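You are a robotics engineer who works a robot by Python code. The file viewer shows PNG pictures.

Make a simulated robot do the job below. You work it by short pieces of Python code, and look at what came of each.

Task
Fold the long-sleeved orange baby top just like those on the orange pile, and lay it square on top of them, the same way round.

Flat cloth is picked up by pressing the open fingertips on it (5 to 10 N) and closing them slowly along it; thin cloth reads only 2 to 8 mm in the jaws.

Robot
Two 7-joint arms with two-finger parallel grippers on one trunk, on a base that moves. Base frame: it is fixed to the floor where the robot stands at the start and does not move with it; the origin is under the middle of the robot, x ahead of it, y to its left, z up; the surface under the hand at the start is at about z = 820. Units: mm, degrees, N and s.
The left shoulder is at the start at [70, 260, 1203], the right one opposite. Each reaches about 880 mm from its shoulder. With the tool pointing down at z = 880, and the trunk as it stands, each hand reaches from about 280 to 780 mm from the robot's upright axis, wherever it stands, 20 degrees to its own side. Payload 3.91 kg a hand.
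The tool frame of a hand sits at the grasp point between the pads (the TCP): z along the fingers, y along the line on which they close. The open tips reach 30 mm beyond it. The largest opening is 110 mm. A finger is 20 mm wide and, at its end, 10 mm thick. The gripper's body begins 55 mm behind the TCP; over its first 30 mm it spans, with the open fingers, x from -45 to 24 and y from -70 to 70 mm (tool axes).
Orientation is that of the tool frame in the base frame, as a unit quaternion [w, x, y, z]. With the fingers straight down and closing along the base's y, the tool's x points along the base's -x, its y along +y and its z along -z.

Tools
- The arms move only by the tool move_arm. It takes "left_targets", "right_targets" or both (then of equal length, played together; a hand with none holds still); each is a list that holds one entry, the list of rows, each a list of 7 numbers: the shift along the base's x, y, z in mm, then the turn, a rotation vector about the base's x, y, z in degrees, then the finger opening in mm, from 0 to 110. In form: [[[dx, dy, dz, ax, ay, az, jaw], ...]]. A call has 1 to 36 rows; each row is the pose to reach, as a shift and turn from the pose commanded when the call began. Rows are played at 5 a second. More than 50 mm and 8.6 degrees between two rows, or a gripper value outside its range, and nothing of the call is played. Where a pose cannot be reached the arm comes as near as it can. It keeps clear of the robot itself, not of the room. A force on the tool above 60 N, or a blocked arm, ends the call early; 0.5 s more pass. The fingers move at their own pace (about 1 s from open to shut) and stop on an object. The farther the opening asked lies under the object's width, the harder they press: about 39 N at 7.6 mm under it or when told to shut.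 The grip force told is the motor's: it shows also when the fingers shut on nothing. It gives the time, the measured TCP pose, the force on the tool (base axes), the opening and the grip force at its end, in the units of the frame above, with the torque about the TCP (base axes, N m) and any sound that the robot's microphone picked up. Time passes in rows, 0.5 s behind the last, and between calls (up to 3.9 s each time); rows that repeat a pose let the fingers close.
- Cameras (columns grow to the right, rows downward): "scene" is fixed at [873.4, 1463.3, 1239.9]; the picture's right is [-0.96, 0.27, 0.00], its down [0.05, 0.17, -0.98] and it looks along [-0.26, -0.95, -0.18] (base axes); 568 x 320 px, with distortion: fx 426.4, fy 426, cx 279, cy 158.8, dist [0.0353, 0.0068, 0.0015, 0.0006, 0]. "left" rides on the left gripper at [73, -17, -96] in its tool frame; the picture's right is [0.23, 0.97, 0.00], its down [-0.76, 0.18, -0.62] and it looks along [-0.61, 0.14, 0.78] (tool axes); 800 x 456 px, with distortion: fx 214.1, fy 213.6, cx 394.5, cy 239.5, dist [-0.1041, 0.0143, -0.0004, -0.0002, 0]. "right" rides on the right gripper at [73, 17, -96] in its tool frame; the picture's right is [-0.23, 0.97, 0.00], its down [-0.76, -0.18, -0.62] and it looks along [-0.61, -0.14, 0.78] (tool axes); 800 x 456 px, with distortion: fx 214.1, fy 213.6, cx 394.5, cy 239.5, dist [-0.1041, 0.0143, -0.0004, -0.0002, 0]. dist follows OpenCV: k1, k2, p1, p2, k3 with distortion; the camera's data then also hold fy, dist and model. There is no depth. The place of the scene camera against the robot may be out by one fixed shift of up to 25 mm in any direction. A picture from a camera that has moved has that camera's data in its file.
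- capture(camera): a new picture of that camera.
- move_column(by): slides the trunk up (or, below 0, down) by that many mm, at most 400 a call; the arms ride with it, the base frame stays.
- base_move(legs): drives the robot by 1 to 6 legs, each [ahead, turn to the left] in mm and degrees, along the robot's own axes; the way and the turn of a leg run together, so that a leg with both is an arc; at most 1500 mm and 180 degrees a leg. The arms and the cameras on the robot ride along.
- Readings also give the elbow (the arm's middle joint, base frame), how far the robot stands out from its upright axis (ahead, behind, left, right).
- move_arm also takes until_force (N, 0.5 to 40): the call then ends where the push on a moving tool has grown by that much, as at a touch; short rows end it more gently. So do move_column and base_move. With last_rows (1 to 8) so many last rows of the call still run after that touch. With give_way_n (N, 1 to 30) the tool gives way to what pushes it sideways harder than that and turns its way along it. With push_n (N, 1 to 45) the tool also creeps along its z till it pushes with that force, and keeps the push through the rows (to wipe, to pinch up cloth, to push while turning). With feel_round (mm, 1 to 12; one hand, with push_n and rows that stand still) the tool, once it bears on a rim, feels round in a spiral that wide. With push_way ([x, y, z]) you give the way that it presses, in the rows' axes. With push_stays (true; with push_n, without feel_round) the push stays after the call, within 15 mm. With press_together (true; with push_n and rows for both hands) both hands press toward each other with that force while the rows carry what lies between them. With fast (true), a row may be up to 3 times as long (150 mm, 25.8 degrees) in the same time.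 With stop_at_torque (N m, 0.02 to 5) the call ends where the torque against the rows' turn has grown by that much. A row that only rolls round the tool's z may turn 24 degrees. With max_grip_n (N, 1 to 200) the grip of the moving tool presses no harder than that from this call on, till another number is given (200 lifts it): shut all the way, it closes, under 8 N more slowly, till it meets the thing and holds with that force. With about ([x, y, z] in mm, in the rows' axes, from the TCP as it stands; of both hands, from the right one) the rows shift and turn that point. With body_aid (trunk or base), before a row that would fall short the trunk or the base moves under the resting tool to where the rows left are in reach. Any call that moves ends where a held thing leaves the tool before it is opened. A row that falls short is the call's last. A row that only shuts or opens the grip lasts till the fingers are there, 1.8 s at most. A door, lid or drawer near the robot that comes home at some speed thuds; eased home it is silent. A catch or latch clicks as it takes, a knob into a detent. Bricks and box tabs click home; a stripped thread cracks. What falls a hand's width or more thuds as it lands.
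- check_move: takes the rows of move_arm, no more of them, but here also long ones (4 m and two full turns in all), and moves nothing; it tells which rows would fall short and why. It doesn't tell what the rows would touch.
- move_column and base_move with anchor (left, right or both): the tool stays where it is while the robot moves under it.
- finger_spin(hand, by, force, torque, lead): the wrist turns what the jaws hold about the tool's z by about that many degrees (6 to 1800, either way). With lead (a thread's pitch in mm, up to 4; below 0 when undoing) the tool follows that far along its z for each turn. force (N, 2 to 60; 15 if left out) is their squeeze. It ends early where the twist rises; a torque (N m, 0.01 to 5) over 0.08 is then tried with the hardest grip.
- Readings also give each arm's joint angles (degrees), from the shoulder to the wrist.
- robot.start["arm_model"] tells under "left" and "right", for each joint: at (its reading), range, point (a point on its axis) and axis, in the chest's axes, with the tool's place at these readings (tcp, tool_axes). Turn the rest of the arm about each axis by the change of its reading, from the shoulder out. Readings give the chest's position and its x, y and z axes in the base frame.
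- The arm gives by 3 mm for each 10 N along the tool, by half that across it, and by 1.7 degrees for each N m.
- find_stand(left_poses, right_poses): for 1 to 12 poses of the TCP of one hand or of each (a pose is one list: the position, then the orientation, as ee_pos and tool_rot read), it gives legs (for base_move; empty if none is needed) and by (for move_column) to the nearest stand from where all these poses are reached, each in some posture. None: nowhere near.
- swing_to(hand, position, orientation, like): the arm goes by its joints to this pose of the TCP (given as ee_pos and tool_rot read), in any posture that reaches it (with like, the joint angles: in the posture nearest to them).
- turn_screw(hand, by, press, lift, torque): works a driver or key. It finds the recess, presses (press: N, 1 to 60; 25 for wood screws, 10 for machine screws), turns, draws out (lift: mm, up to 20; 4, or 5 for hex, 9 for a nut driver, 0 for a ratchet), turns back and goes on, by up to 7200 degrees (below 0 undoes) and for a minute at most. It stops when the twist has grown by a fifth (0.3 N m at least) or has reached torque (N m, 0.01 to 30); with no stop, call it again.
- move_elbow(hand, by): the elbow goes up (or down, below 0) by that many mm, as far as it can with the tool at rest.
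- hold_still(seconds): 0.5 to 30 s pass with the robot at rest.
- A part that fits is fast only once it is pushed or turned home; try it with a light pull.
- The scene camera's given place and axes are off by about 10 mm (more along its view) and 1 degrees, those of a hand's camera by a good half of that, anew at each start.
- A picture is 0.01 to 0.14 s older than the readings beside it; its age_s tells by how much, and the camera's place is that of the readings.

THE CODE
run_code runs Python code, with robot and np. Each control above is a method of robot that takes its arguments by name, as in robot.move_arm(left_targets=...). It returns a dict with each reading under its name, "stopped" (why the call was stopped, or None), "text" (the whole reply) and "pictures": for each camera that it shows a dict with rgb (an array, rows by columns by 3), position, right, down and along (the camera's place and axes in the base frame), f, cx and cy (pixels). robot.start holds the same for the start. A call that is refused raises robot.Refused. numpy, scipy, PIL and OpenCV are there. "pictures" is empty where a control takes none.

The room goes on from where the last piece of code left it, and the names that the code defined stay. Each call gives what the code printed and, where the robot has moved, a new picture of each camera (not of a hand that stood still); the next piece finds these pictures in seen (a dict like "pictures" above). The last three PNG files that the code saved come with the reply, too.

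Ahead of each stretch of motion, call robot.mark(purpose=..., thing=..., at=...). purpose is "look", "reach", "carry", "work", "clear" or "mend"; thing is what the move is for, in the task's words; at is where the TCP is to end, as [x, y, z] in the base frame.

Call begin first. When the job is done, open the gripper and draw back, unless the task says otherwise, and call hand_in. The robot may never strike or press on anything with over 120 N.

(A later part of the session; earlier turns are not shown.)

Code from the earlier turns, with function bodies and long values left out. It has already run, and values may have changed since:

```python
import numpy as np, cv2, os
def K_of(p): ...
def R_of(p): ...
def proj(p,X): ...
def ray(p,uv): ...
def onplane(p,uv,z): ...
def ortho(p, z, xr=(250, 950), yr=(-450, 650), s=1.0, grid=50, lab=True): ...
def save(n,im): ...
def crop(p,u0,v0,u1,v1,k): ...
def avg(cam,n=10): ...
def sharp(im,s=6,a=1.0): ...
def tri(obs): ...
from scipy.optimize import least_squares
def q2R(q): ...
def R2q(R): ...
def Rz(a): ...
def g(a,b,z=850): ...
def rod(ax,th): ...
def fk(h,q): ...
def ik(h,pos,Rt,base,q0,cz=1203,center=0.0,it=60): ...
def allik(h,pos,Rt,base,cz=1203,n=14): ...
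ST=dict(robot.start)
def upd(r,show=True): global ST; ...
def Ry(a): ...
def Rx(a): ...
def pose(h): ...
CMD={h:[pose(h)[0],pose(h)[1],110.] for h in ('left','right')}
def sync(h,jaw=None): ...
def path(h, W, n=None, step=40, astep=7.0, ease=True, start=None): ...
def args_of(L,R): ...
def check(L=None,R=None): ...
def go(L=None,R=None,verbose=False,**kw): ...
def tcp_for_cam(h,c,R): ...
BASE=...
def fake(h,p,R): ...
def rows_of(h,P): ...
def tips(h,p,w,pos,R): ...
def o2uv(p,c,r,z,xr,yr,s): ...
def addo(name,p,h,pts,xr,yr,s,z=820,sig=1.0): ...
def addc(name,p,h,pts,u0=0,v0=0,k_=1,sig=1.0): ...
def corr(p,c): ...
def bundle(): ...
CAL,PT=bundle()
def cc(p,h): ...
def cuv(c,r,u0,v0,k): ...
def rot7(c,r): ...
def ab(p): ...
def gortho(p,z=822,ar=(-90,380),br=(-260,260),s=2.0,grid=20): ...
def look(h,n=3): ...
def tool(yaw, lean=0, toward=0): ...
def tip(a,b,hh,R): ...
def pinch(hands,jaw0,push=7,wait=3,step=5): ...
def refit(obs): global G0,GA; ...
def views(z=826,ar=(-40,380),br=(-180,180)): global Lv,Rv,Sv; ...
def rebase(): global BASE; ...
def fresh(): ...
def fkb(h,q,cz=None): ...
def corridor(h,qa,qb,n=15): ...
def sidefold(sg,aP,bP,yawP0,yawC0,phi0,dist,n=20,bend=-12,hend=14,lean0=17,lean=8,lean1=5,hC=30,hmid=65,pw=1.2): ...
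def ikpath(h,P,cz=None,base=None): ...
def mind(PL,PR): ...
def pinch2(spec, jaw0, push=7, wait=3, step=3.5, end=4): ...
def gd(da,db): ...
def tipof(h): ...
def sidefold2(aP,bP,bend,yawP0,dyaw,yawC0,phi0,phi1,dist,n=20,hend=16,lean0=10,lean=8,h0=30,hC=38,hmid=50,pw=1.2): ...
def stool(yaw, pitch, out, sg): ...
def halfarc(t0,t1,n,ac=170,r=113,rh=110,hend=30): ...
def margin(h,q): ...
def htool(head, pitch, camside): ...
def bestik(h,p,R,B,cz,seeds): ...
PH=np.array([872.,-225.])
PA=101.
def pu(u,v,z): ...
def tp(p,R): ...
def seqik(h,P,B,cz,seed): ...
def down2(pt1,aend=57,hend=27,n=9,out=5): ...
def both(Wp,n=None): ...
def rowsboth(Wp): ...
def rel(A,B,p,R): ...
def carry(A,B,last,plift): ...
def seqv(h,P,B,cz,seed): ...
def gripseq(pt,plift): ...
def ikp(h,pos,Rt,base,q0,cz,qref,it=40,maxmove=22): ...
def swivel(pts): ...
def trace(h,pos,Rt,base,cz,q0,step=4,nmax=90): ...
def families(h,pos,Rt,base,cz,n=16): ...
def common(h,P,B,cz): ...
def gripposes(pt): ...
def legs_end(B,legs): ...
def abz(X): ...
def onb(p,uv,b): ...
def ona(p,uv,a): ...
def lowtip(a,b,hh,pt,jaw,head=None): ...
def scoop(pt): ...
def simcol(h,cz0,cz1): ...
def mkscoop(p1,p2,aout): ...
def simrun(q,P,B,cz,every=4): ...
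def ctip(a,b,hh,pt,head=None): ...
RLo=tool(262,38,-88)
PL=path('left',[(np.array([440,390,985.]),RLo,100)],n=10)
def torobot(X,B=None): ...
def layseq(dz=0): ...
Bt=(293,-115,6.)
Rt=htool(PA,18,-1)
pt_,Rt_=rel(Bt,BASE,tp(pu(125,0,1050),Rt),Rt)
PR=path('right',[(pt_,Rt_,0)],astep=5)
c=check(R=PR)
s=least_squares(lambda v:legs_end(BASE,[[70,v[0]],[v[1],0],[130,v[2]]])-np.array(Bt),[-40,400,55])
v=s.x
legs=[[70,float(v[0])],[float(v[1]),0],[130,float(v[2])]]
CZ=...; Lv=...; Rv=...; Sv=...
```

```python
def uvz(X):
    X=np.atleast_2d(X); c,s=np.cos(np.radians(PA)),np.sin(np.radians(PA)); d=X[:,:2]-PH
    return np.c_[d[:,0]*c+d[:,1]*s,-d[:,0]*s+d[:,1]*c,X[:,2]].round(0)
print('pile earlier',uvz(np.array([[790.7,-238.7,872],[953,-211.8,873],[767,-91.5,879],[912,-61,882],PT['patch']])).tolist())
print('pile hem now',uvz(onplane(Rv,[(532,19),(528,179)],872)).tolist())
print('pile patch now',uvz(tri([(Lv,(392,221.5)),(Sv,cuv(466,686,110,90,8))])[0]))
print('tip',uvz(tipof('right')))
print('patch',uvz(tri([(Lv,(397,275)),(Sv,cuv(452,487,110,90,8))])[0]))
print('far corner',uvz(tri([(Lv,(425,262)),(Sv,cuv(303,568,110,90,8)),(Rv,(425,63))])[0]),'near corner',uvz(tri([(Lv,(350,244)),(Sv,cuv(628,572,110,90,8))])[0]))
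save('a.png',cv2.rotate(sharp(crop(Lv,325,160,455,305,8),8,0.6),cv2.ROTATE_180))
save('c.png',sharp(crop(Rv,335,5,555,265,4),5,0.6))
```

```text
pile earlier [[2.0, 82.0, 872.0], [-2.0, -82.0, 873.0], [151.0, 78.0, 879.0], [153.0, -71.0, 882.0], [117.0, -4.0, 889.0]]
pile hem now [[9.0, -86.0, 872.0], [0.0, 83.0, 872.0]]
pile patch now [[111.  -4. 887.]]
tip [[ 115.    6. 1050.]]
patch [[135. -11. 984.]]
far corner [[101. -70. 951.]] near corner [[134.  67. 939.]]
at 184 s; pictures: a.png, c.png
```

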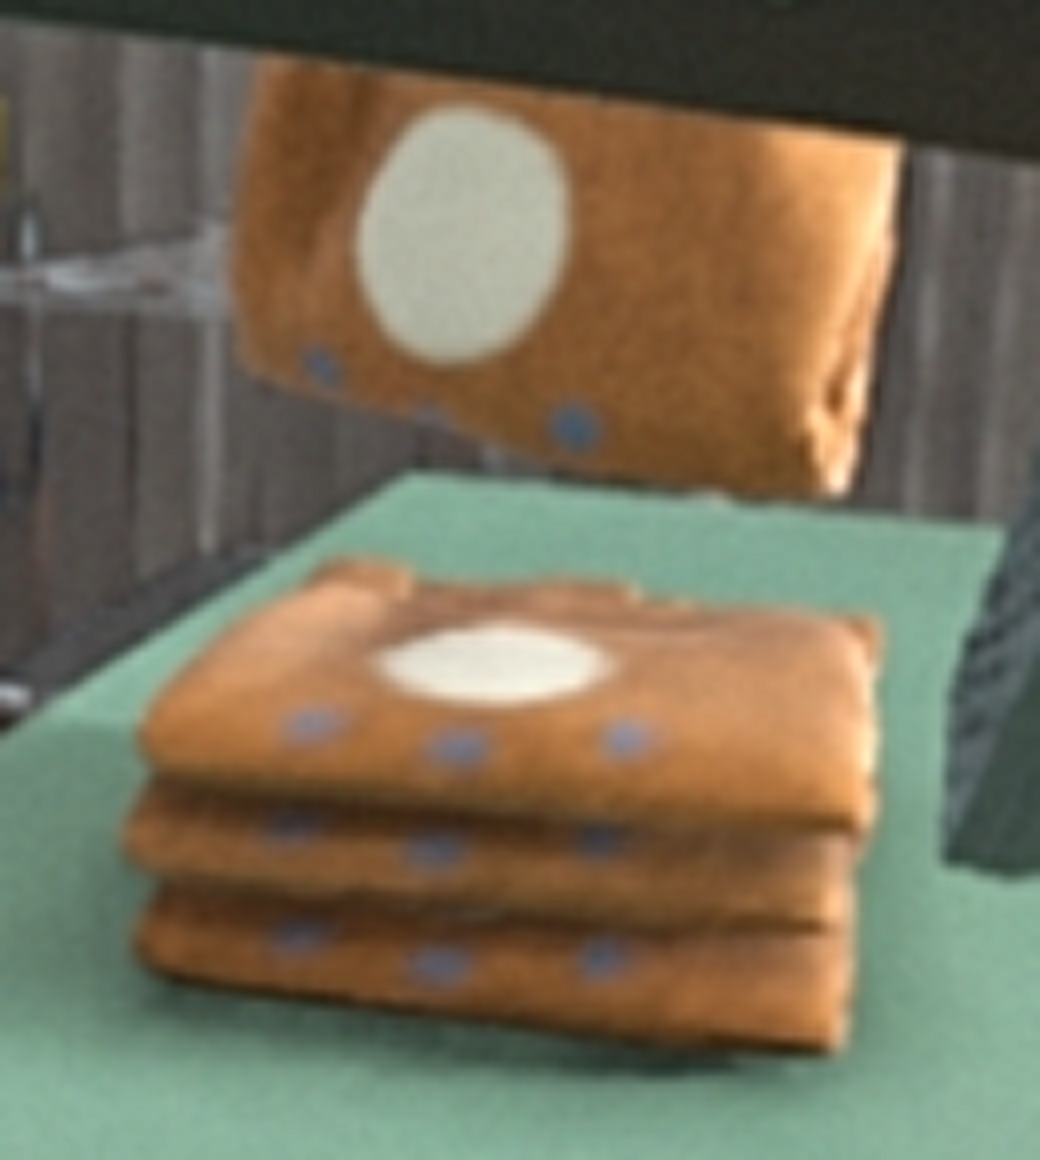

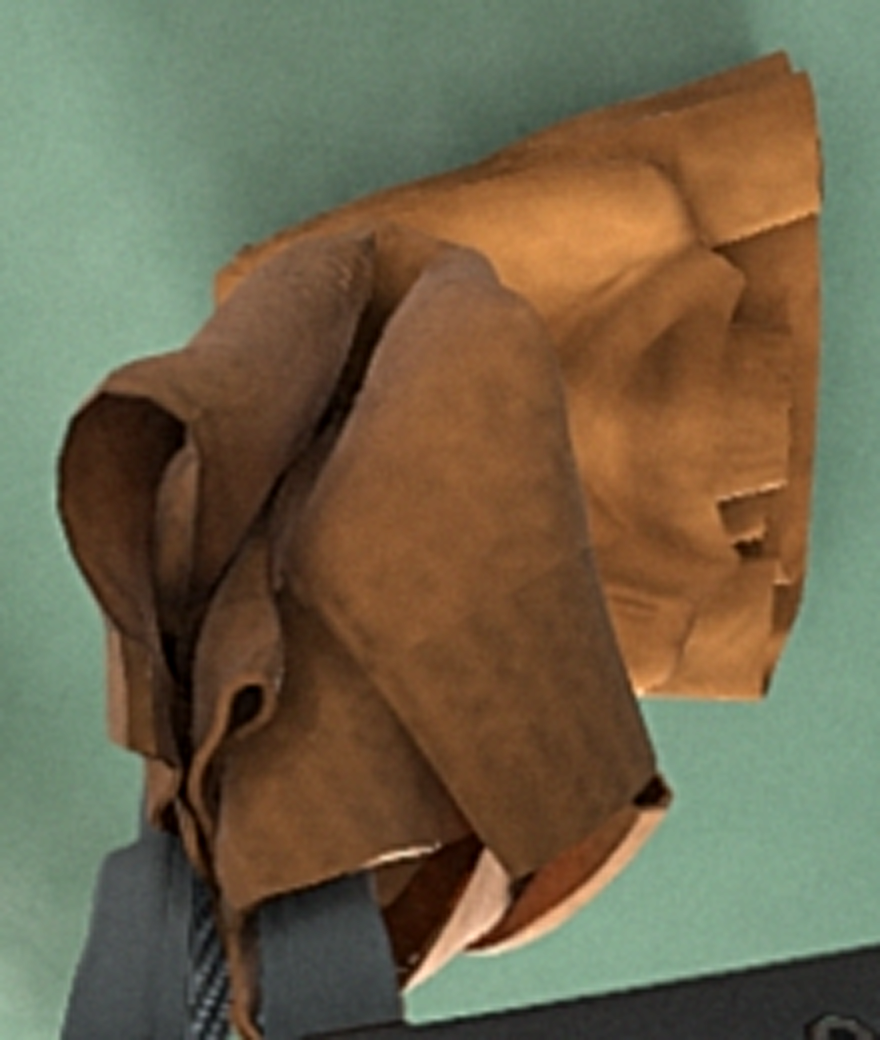

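```python
def ptip(u,v,z,pt,j=0,head=None):
    R=htool(PA if head is None else head,pt,-1); return (tp(pu(u,v,z),R),R,j)
PR=path('right',[ptip(148,5,1018,15),ptip(130,5,993,27),ptip(95,5,968,44),ptip(62,5,938,60)],step=16,astep=4.5); print(len(PR))
c=check(R=PR)
def pviews():
    global Lv,Rv,Sv
    Sv=look('scene',4); Rv=look('right'); Lv=look('left')
    save('b.png',crop(Sv,115,125,225,205,10))
    save('a.png',cv2.rotate(sharp(crop(Lv,325,160,455,295,8),8,0.6),cv2.ROTATE_180))
    save('c.png',cv2.rotate(sharp(crop(Rv,290,0,590,280,4),5,0.6),cv2.ROTATE_90_CLOCKWISE))
if 'short' not in c['text']:
    robot.mark(purpose='carry',thing='folded baby top onto the orange pile',at=list(map(float,ptip(50,5,896,78)[0])))
    r=go(R=PR); pviews()
```

```text
18
every row is in reach
stopped: None t 188.0
  left [772.8, 108.6, 986.2] [0.283, 0.597, 0.734, -0.159] F [0.3, -0.2, -0.2] w 98.6 gf 0.0 q [77.7, 48.3, -103.5, 108.0, -34.5, -2.1, 58.9]
  right [859.9, -191.8, 952.6] [-0.498, 0.862, 0.082, -0.048] F [-0.4, 0.2, -1.2] w 7.0 gf 24.4 q [64.4, 33.4, -90.5, 70.8, -36.6, 36.9, -53.8]
at 189 s; pictures: scene, right, b.png, a.png, c.png
```

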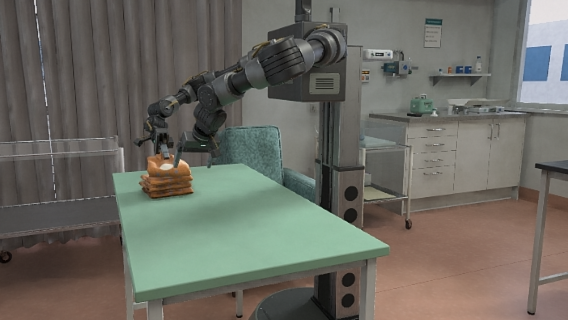

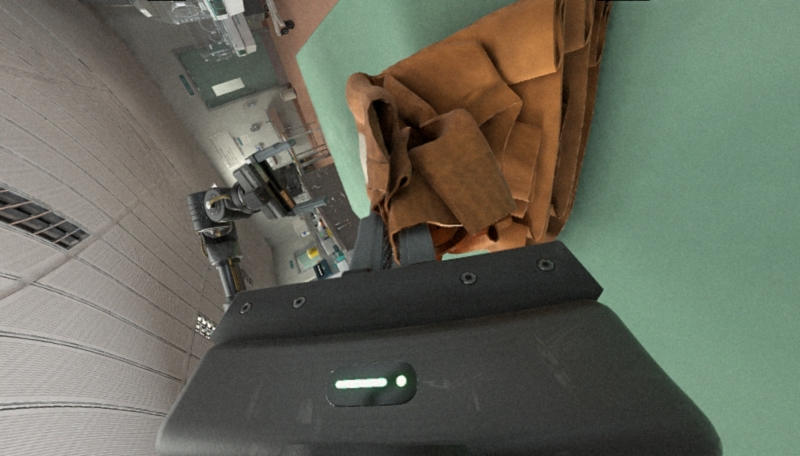

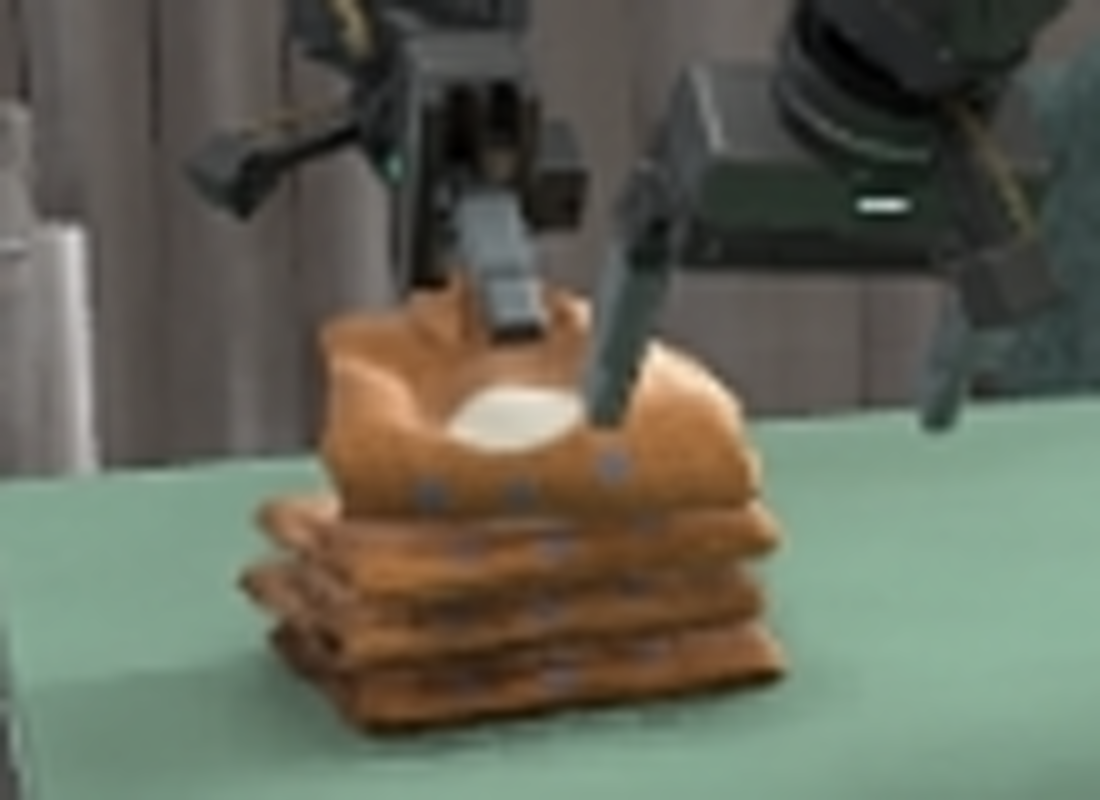

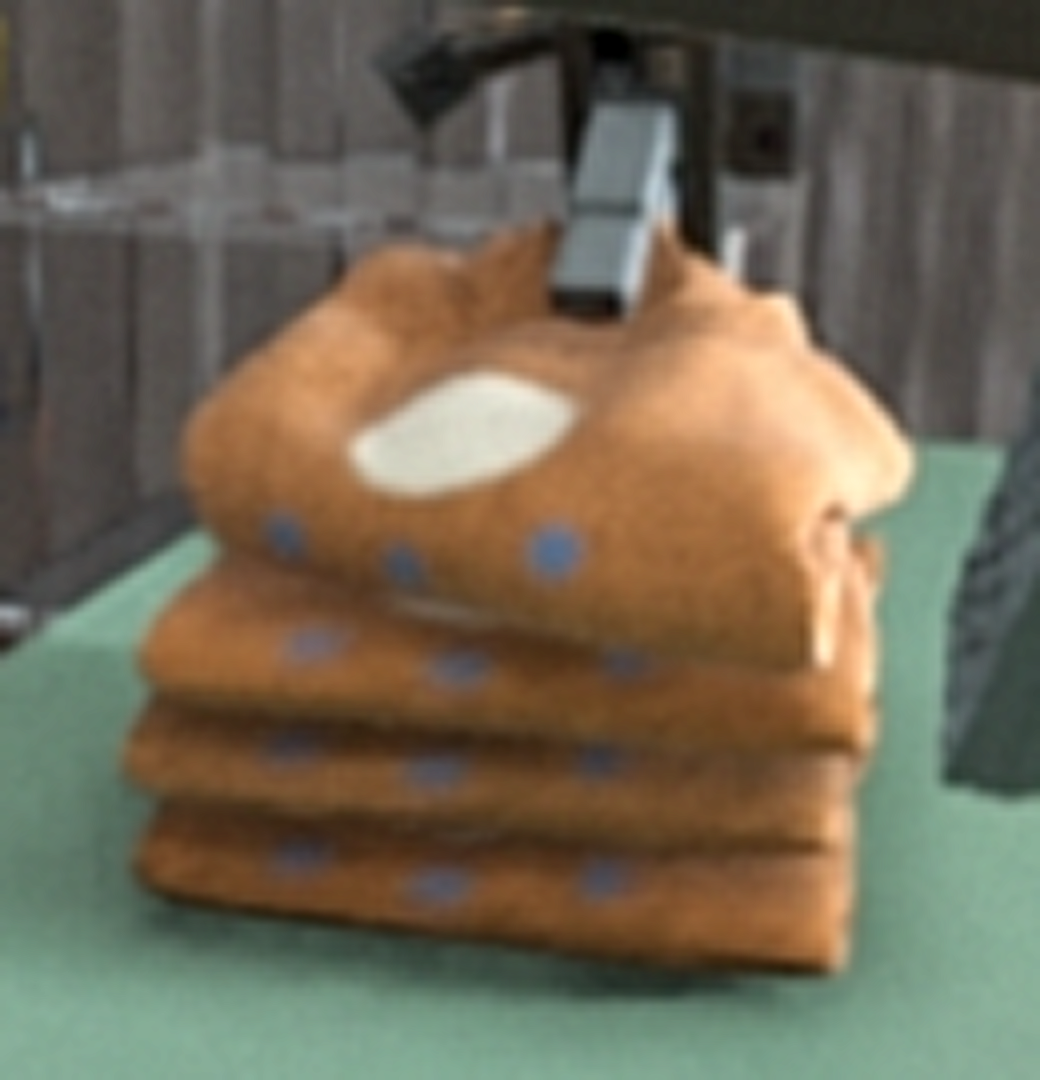

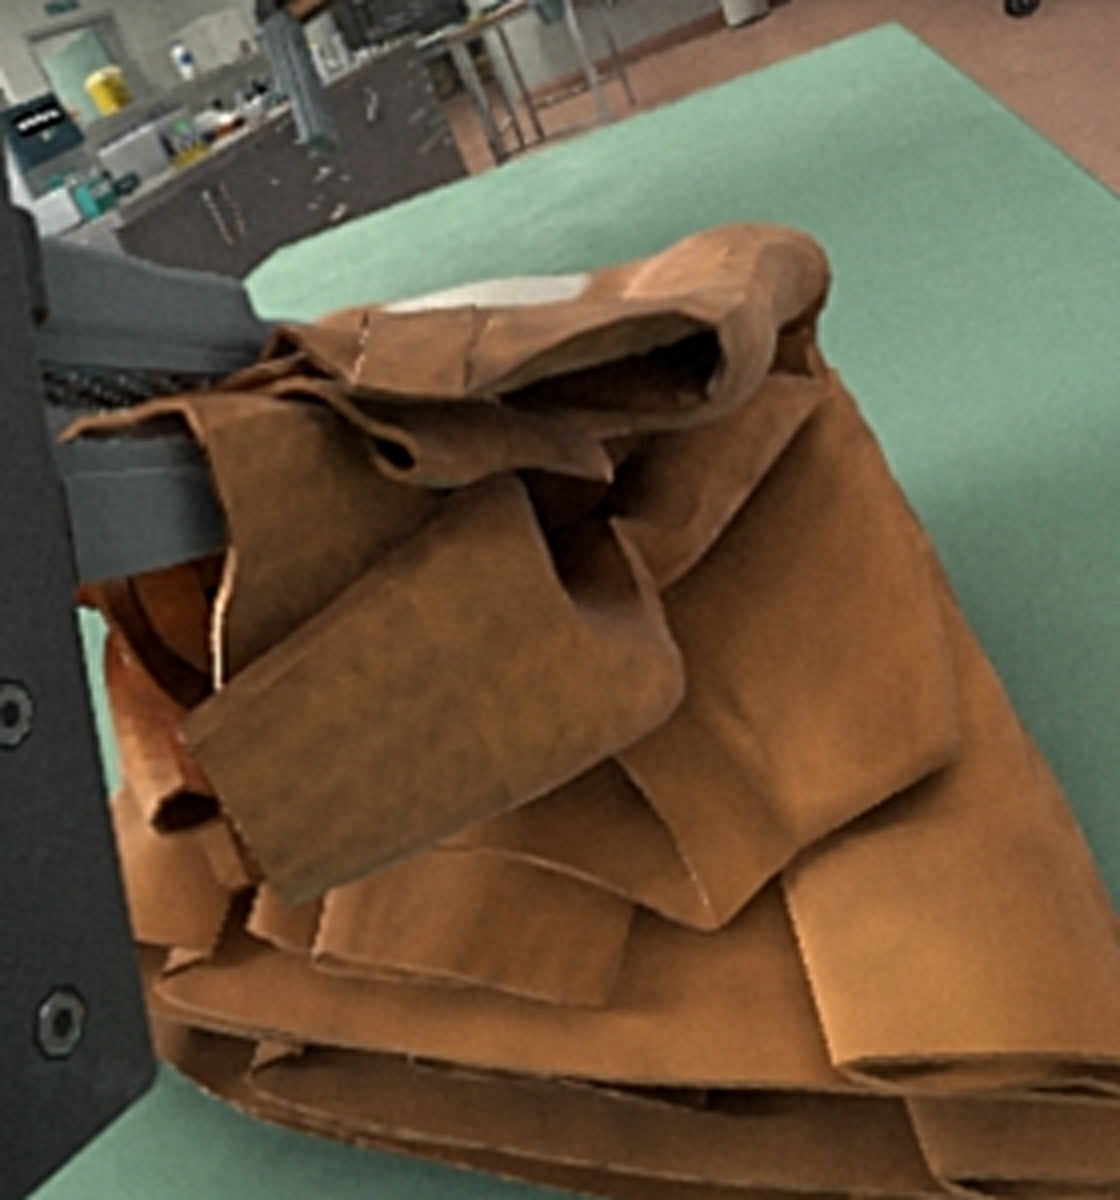

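```python
PR=path('right',[ptip(32,5,932,66),ptip(8,5,914,73),ptip(-2,5,893,79)],step=9,astep=3); print(len(PR))
c=check(R=PR)
if 'short' not in c['text']:
    r=go(R=PR); pviews()
```

```text
14
every row is in reach
stopped: None t 192.5
  left [771.6, 108.9, 986.7] [0.284, 0.597, 0.734, -0.159] F [0.1, -0.1, -0.4] w 98.6 gf 0.0 q [77.7, 48.3, -103.5, 108.0, -34.5, -2.1, 58.9]
  right [871.6, -257.7, 900.8] [-0.635, 0.766, 0.074, -0.06] F [0.4, -0.7, 3.0] w 7.0 gf 25.0 q [56.3, 25.4, -96.7, 35.4, -25.6, 76.8, -62.1]
at 193 s; pictures: scene, right, b.png, a.png, c.png
```

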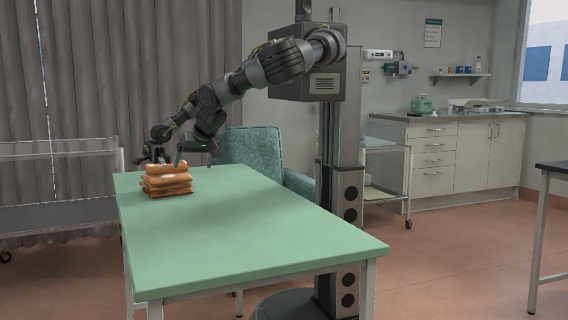

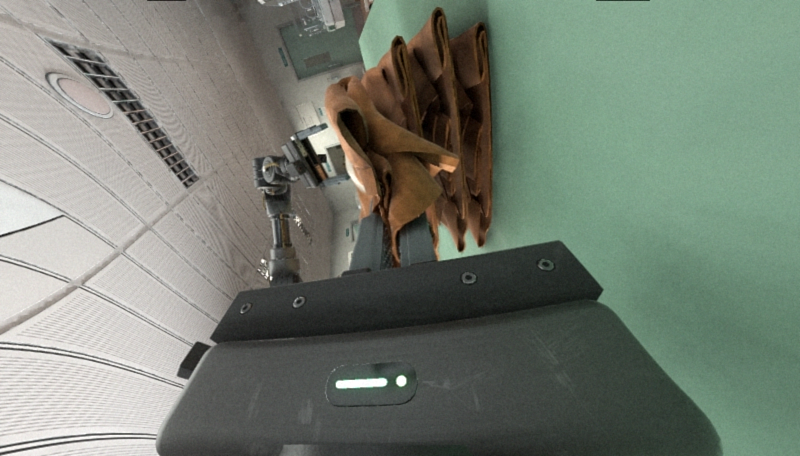

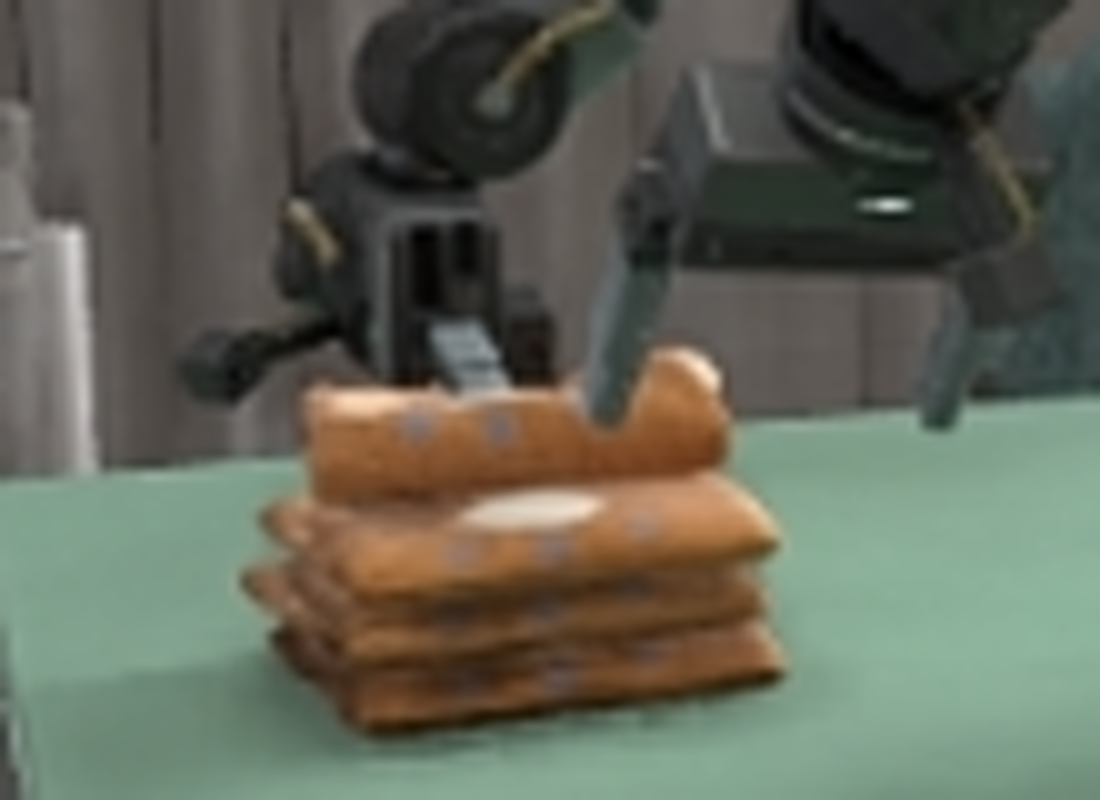

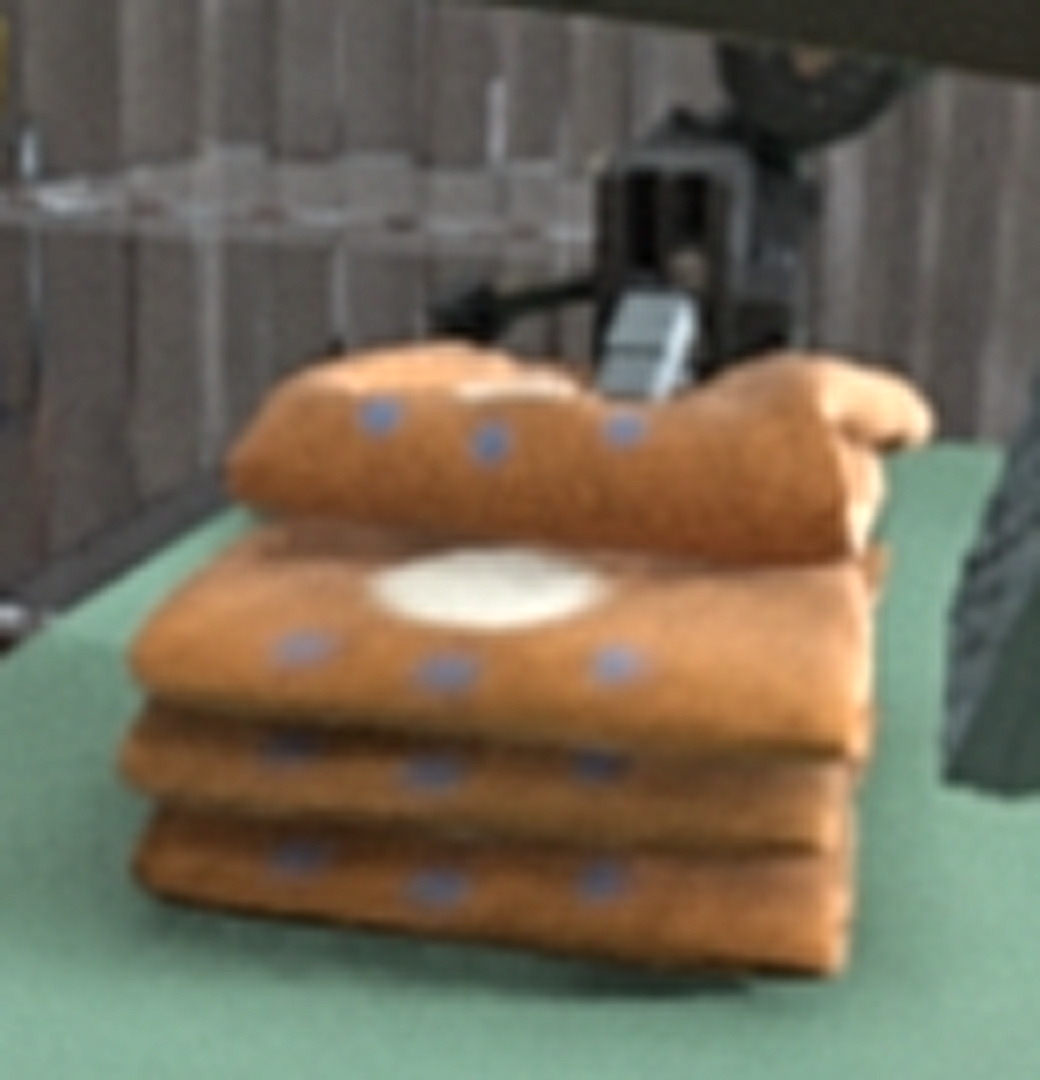

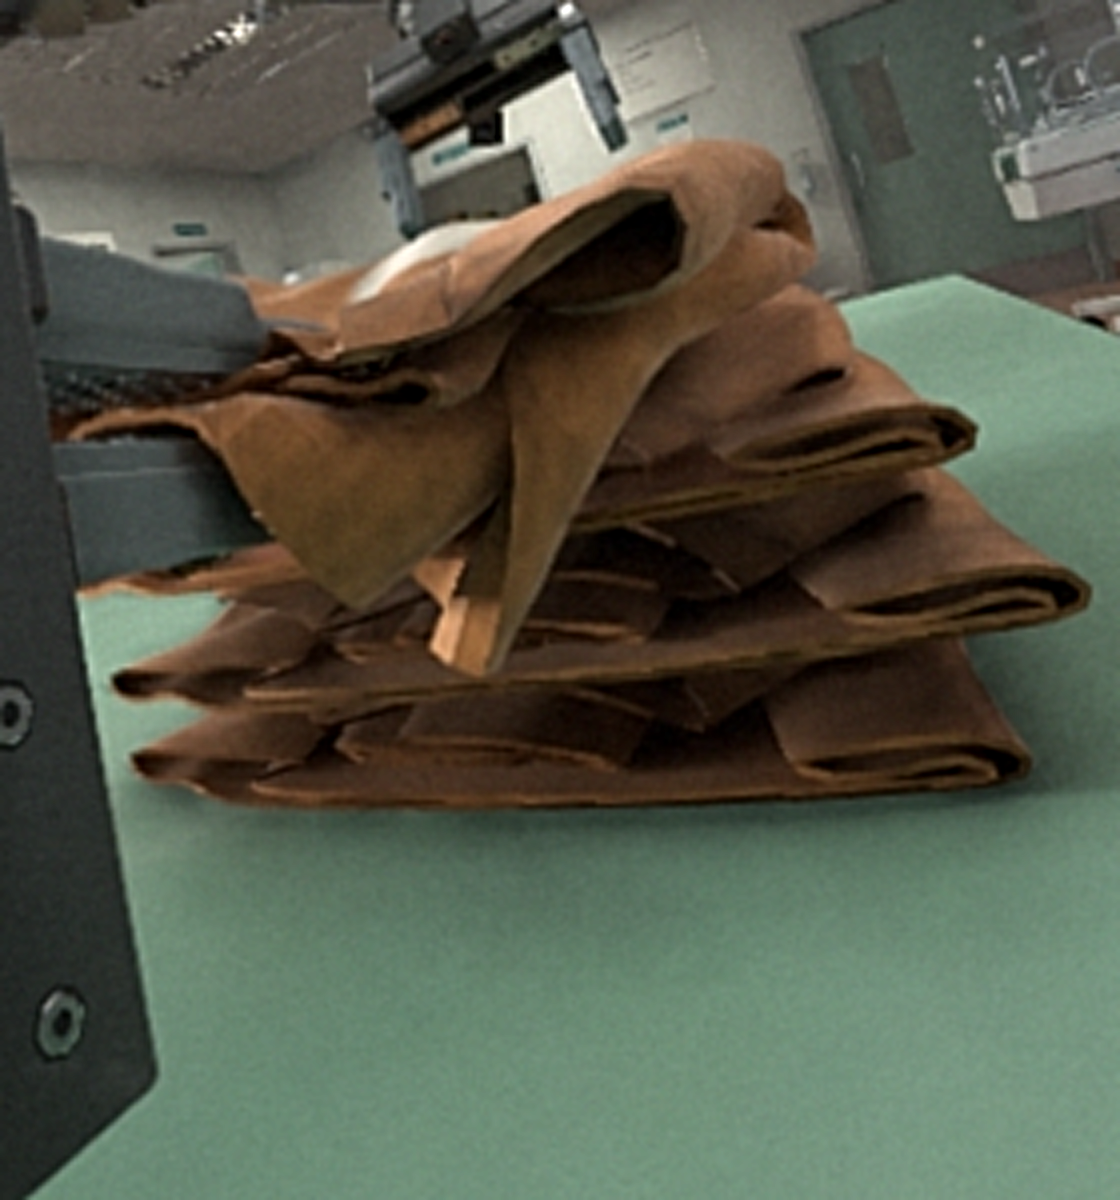

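```python
import inspect
print(CMD)
pviews()
```

```text
{'left': [array([773. , 108.9, 986. ]), Rotation.from_matrix(array([[-0.1277489 ,  0.96613092,  0.22421252],
                            [ 0.78516547,  0.23663391, -0.57229326],
                            [-0.6059665 ,  0.10293409, -0.78880236]])), np.float64(100.0)], 'right': [array([ 873.09258097, -256.82505716,  898.72426986]), Rotation.from_matrix(array([[ 9.81627183e-01,  3.64080727e-02, -1.87303297e-01],
                            [ 1.90808995e-01, -1.87303297e-01,  9.63591927e-01],
                            [-1.66533454e-16, -9.81627183e-01, -1.90808995e-01]])), np.float64(0.0)]}
at 193 s; pictures: b.png, a.png, c.png
```

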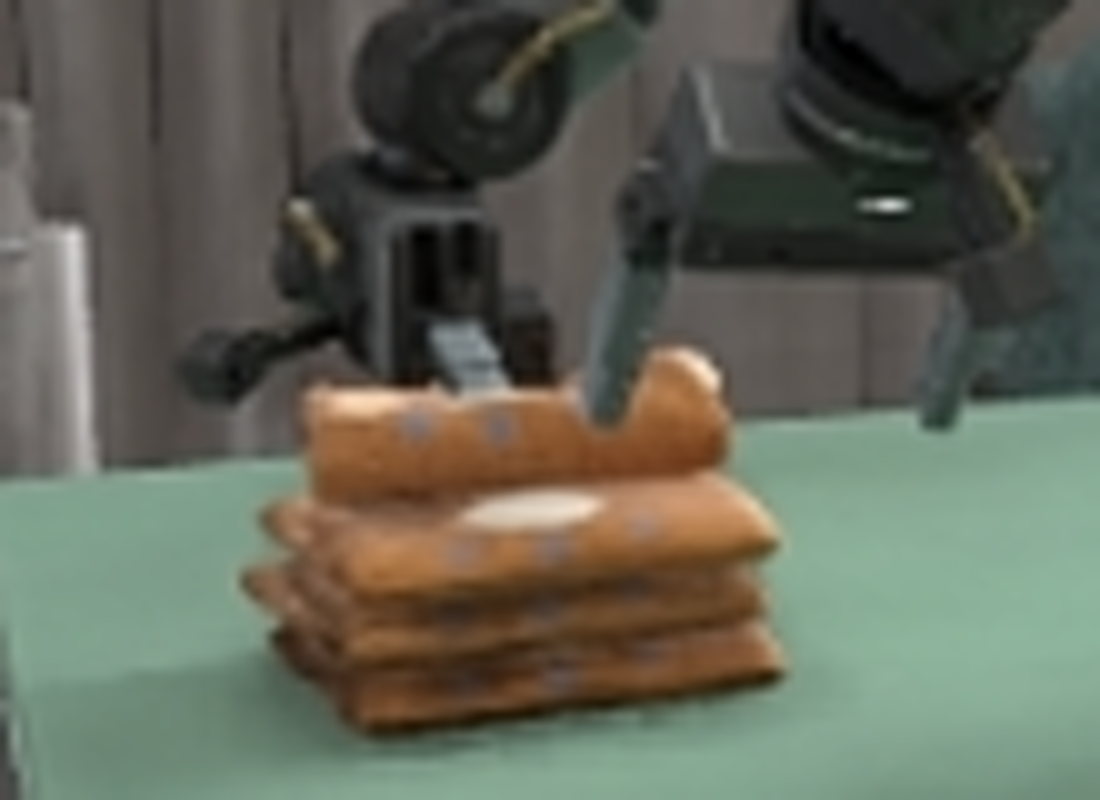

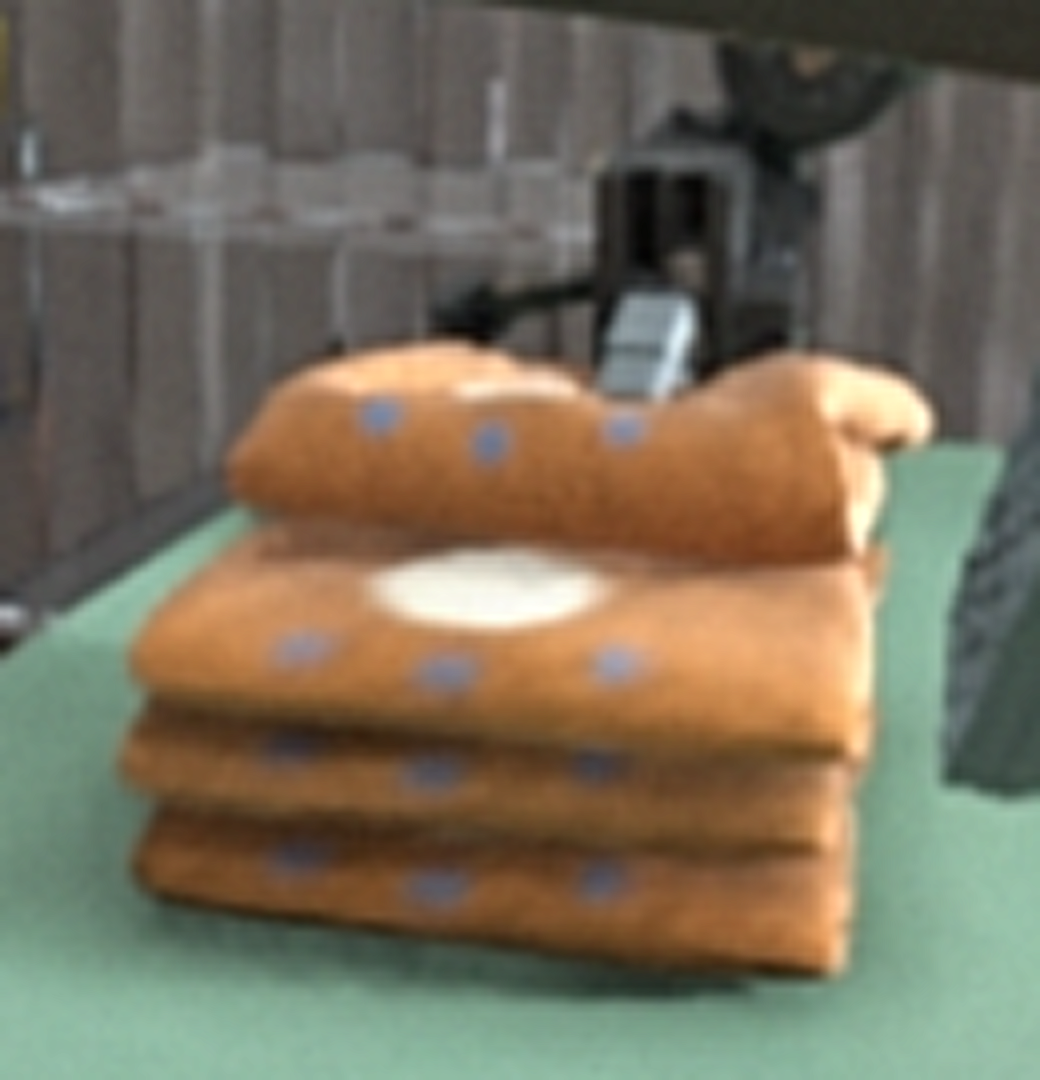

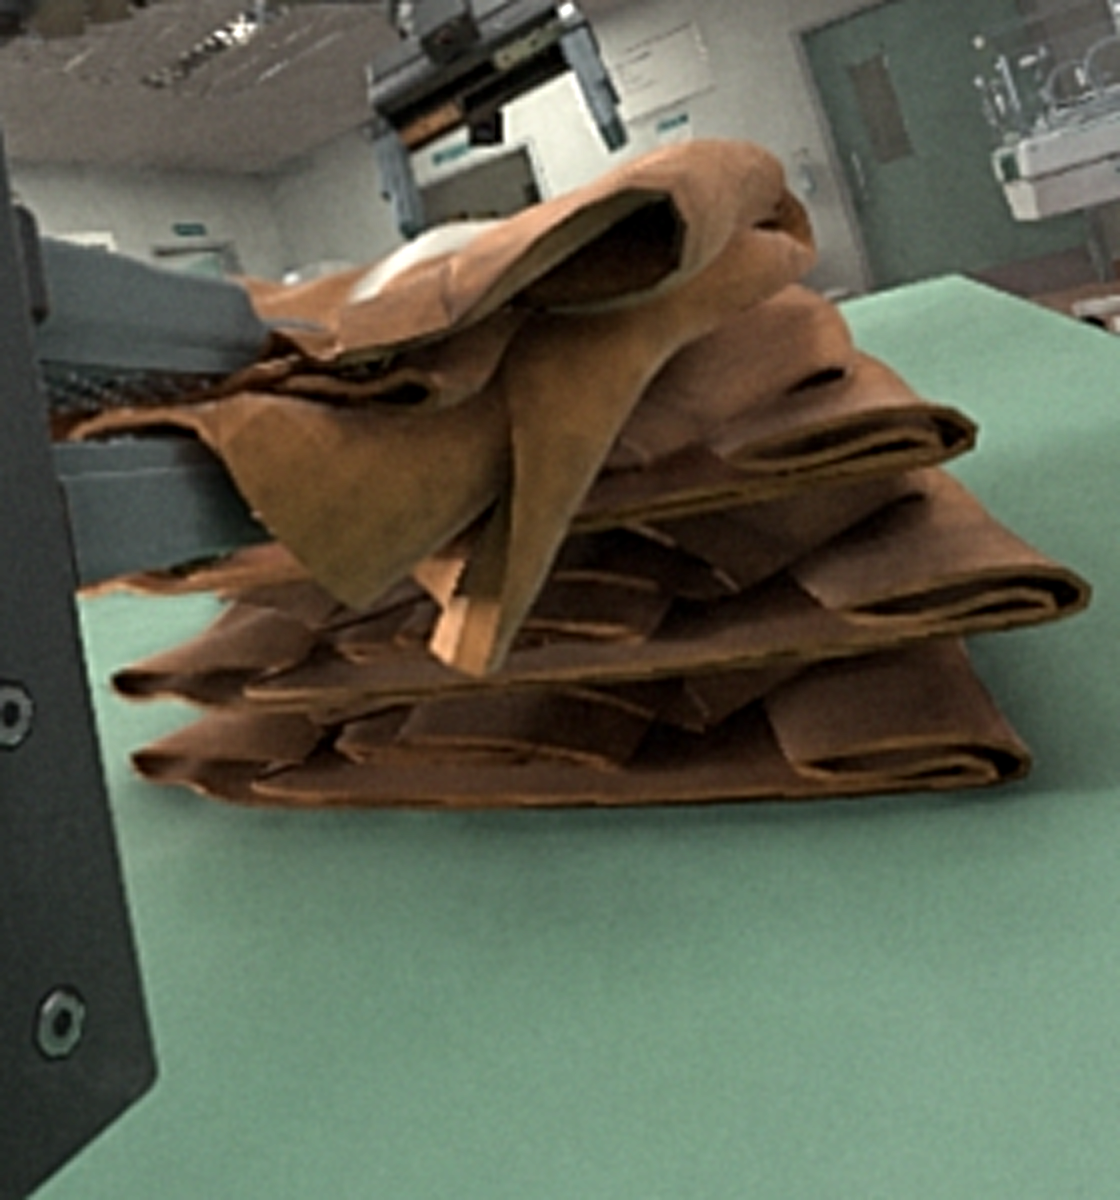

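```python
W=[ptip(6,5,900,79),ptip(28,5,902,79)]
P=path('right',W,step=7)
print(len(P),check(R=P)[:200] if isinstance(check(R=P),str) else check(R=P))
robot.mark(purpose='carry',thing='the folded orange baby top',at=[float(x) for x in P[-1][0]])
r=go(R=P)
print(r['text'][:900])
print(uvz(tipof('right')))
pviews()
```

```text
every row is in reach
every row is in reach
7 {'stopped': None, 'text': 'every row is in reach', 'every row is in reach': '', 'pictures': {}}
stopped: None t 194.3
  left [772.7, 108.3, 986.4] [0.283, 0.597, 0.734, -0.159] F [0.1, -0.3, -0.4] w 98.6 gf 0.0 q [77.7, 48.3, -103.5, 108.0, -34.5, -2.1, 58.9]
  right [867.5, -228.8, 908.4] [-0.633, 0.768, 0.072, -0.062] F [0.3, -1.9, 1.3] w 6.7 gf 24.0 q [56.2, 26.5, -92.9, 43.0, -27.8, 69.3, -61.8]
t: 194.3
left_ee_pos: [772.7, 108.3, 986.4]
left_tool_rot: [0.283, 0.597, 0.734, -0.159]
left_force: [0.1, -0.3, -0.4]
left_torque: [-0.01, 0.02, -0.02]
left_gripper_width: 98.6
left_finger_force: 0.0
left_joint angles: [77.7, 48.3, -103.5, 108.0, -34.5, -2.1, 58.9]
left_elbow: [573.0, 430.0, 1279.0]
right_ee_pos: [867.5, -228.8, 908.4]
right_tool_rot: [-0.633, 0.768, 0.072, -0.062]
right_force: [0.3, -1.9, 1.3]
right_torque: [0.16, 0.03, 0.0]
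right_gripper_width: 6.7
right_finger_force: 24.0
right_joint angles: [56.2, 26.5, -92.9, 43.0, -27.8, 69.3, -61.8]
right_elbow: [688.0, -487.0, 1147.0]
right joints allow a turn about the tool's z of: [260.0, -180.0]
trunk travel left (down, up): [-854.0, 86.0]
robot x, y, heading: [288.5, -120.0, 5.6]
stands out: [680.0, 280.0, 600.0, 470.0]
chest position: [288.8, -122.4, 1344.2]
chest axes: [[0.9953, 0.0967, 0.0], [-0.0967, 0.9953, 0.0001], [0.
[[ 27.   5. 903.]]
at 194 s; pictures: scene, right, b.png, a.png, c.png
```

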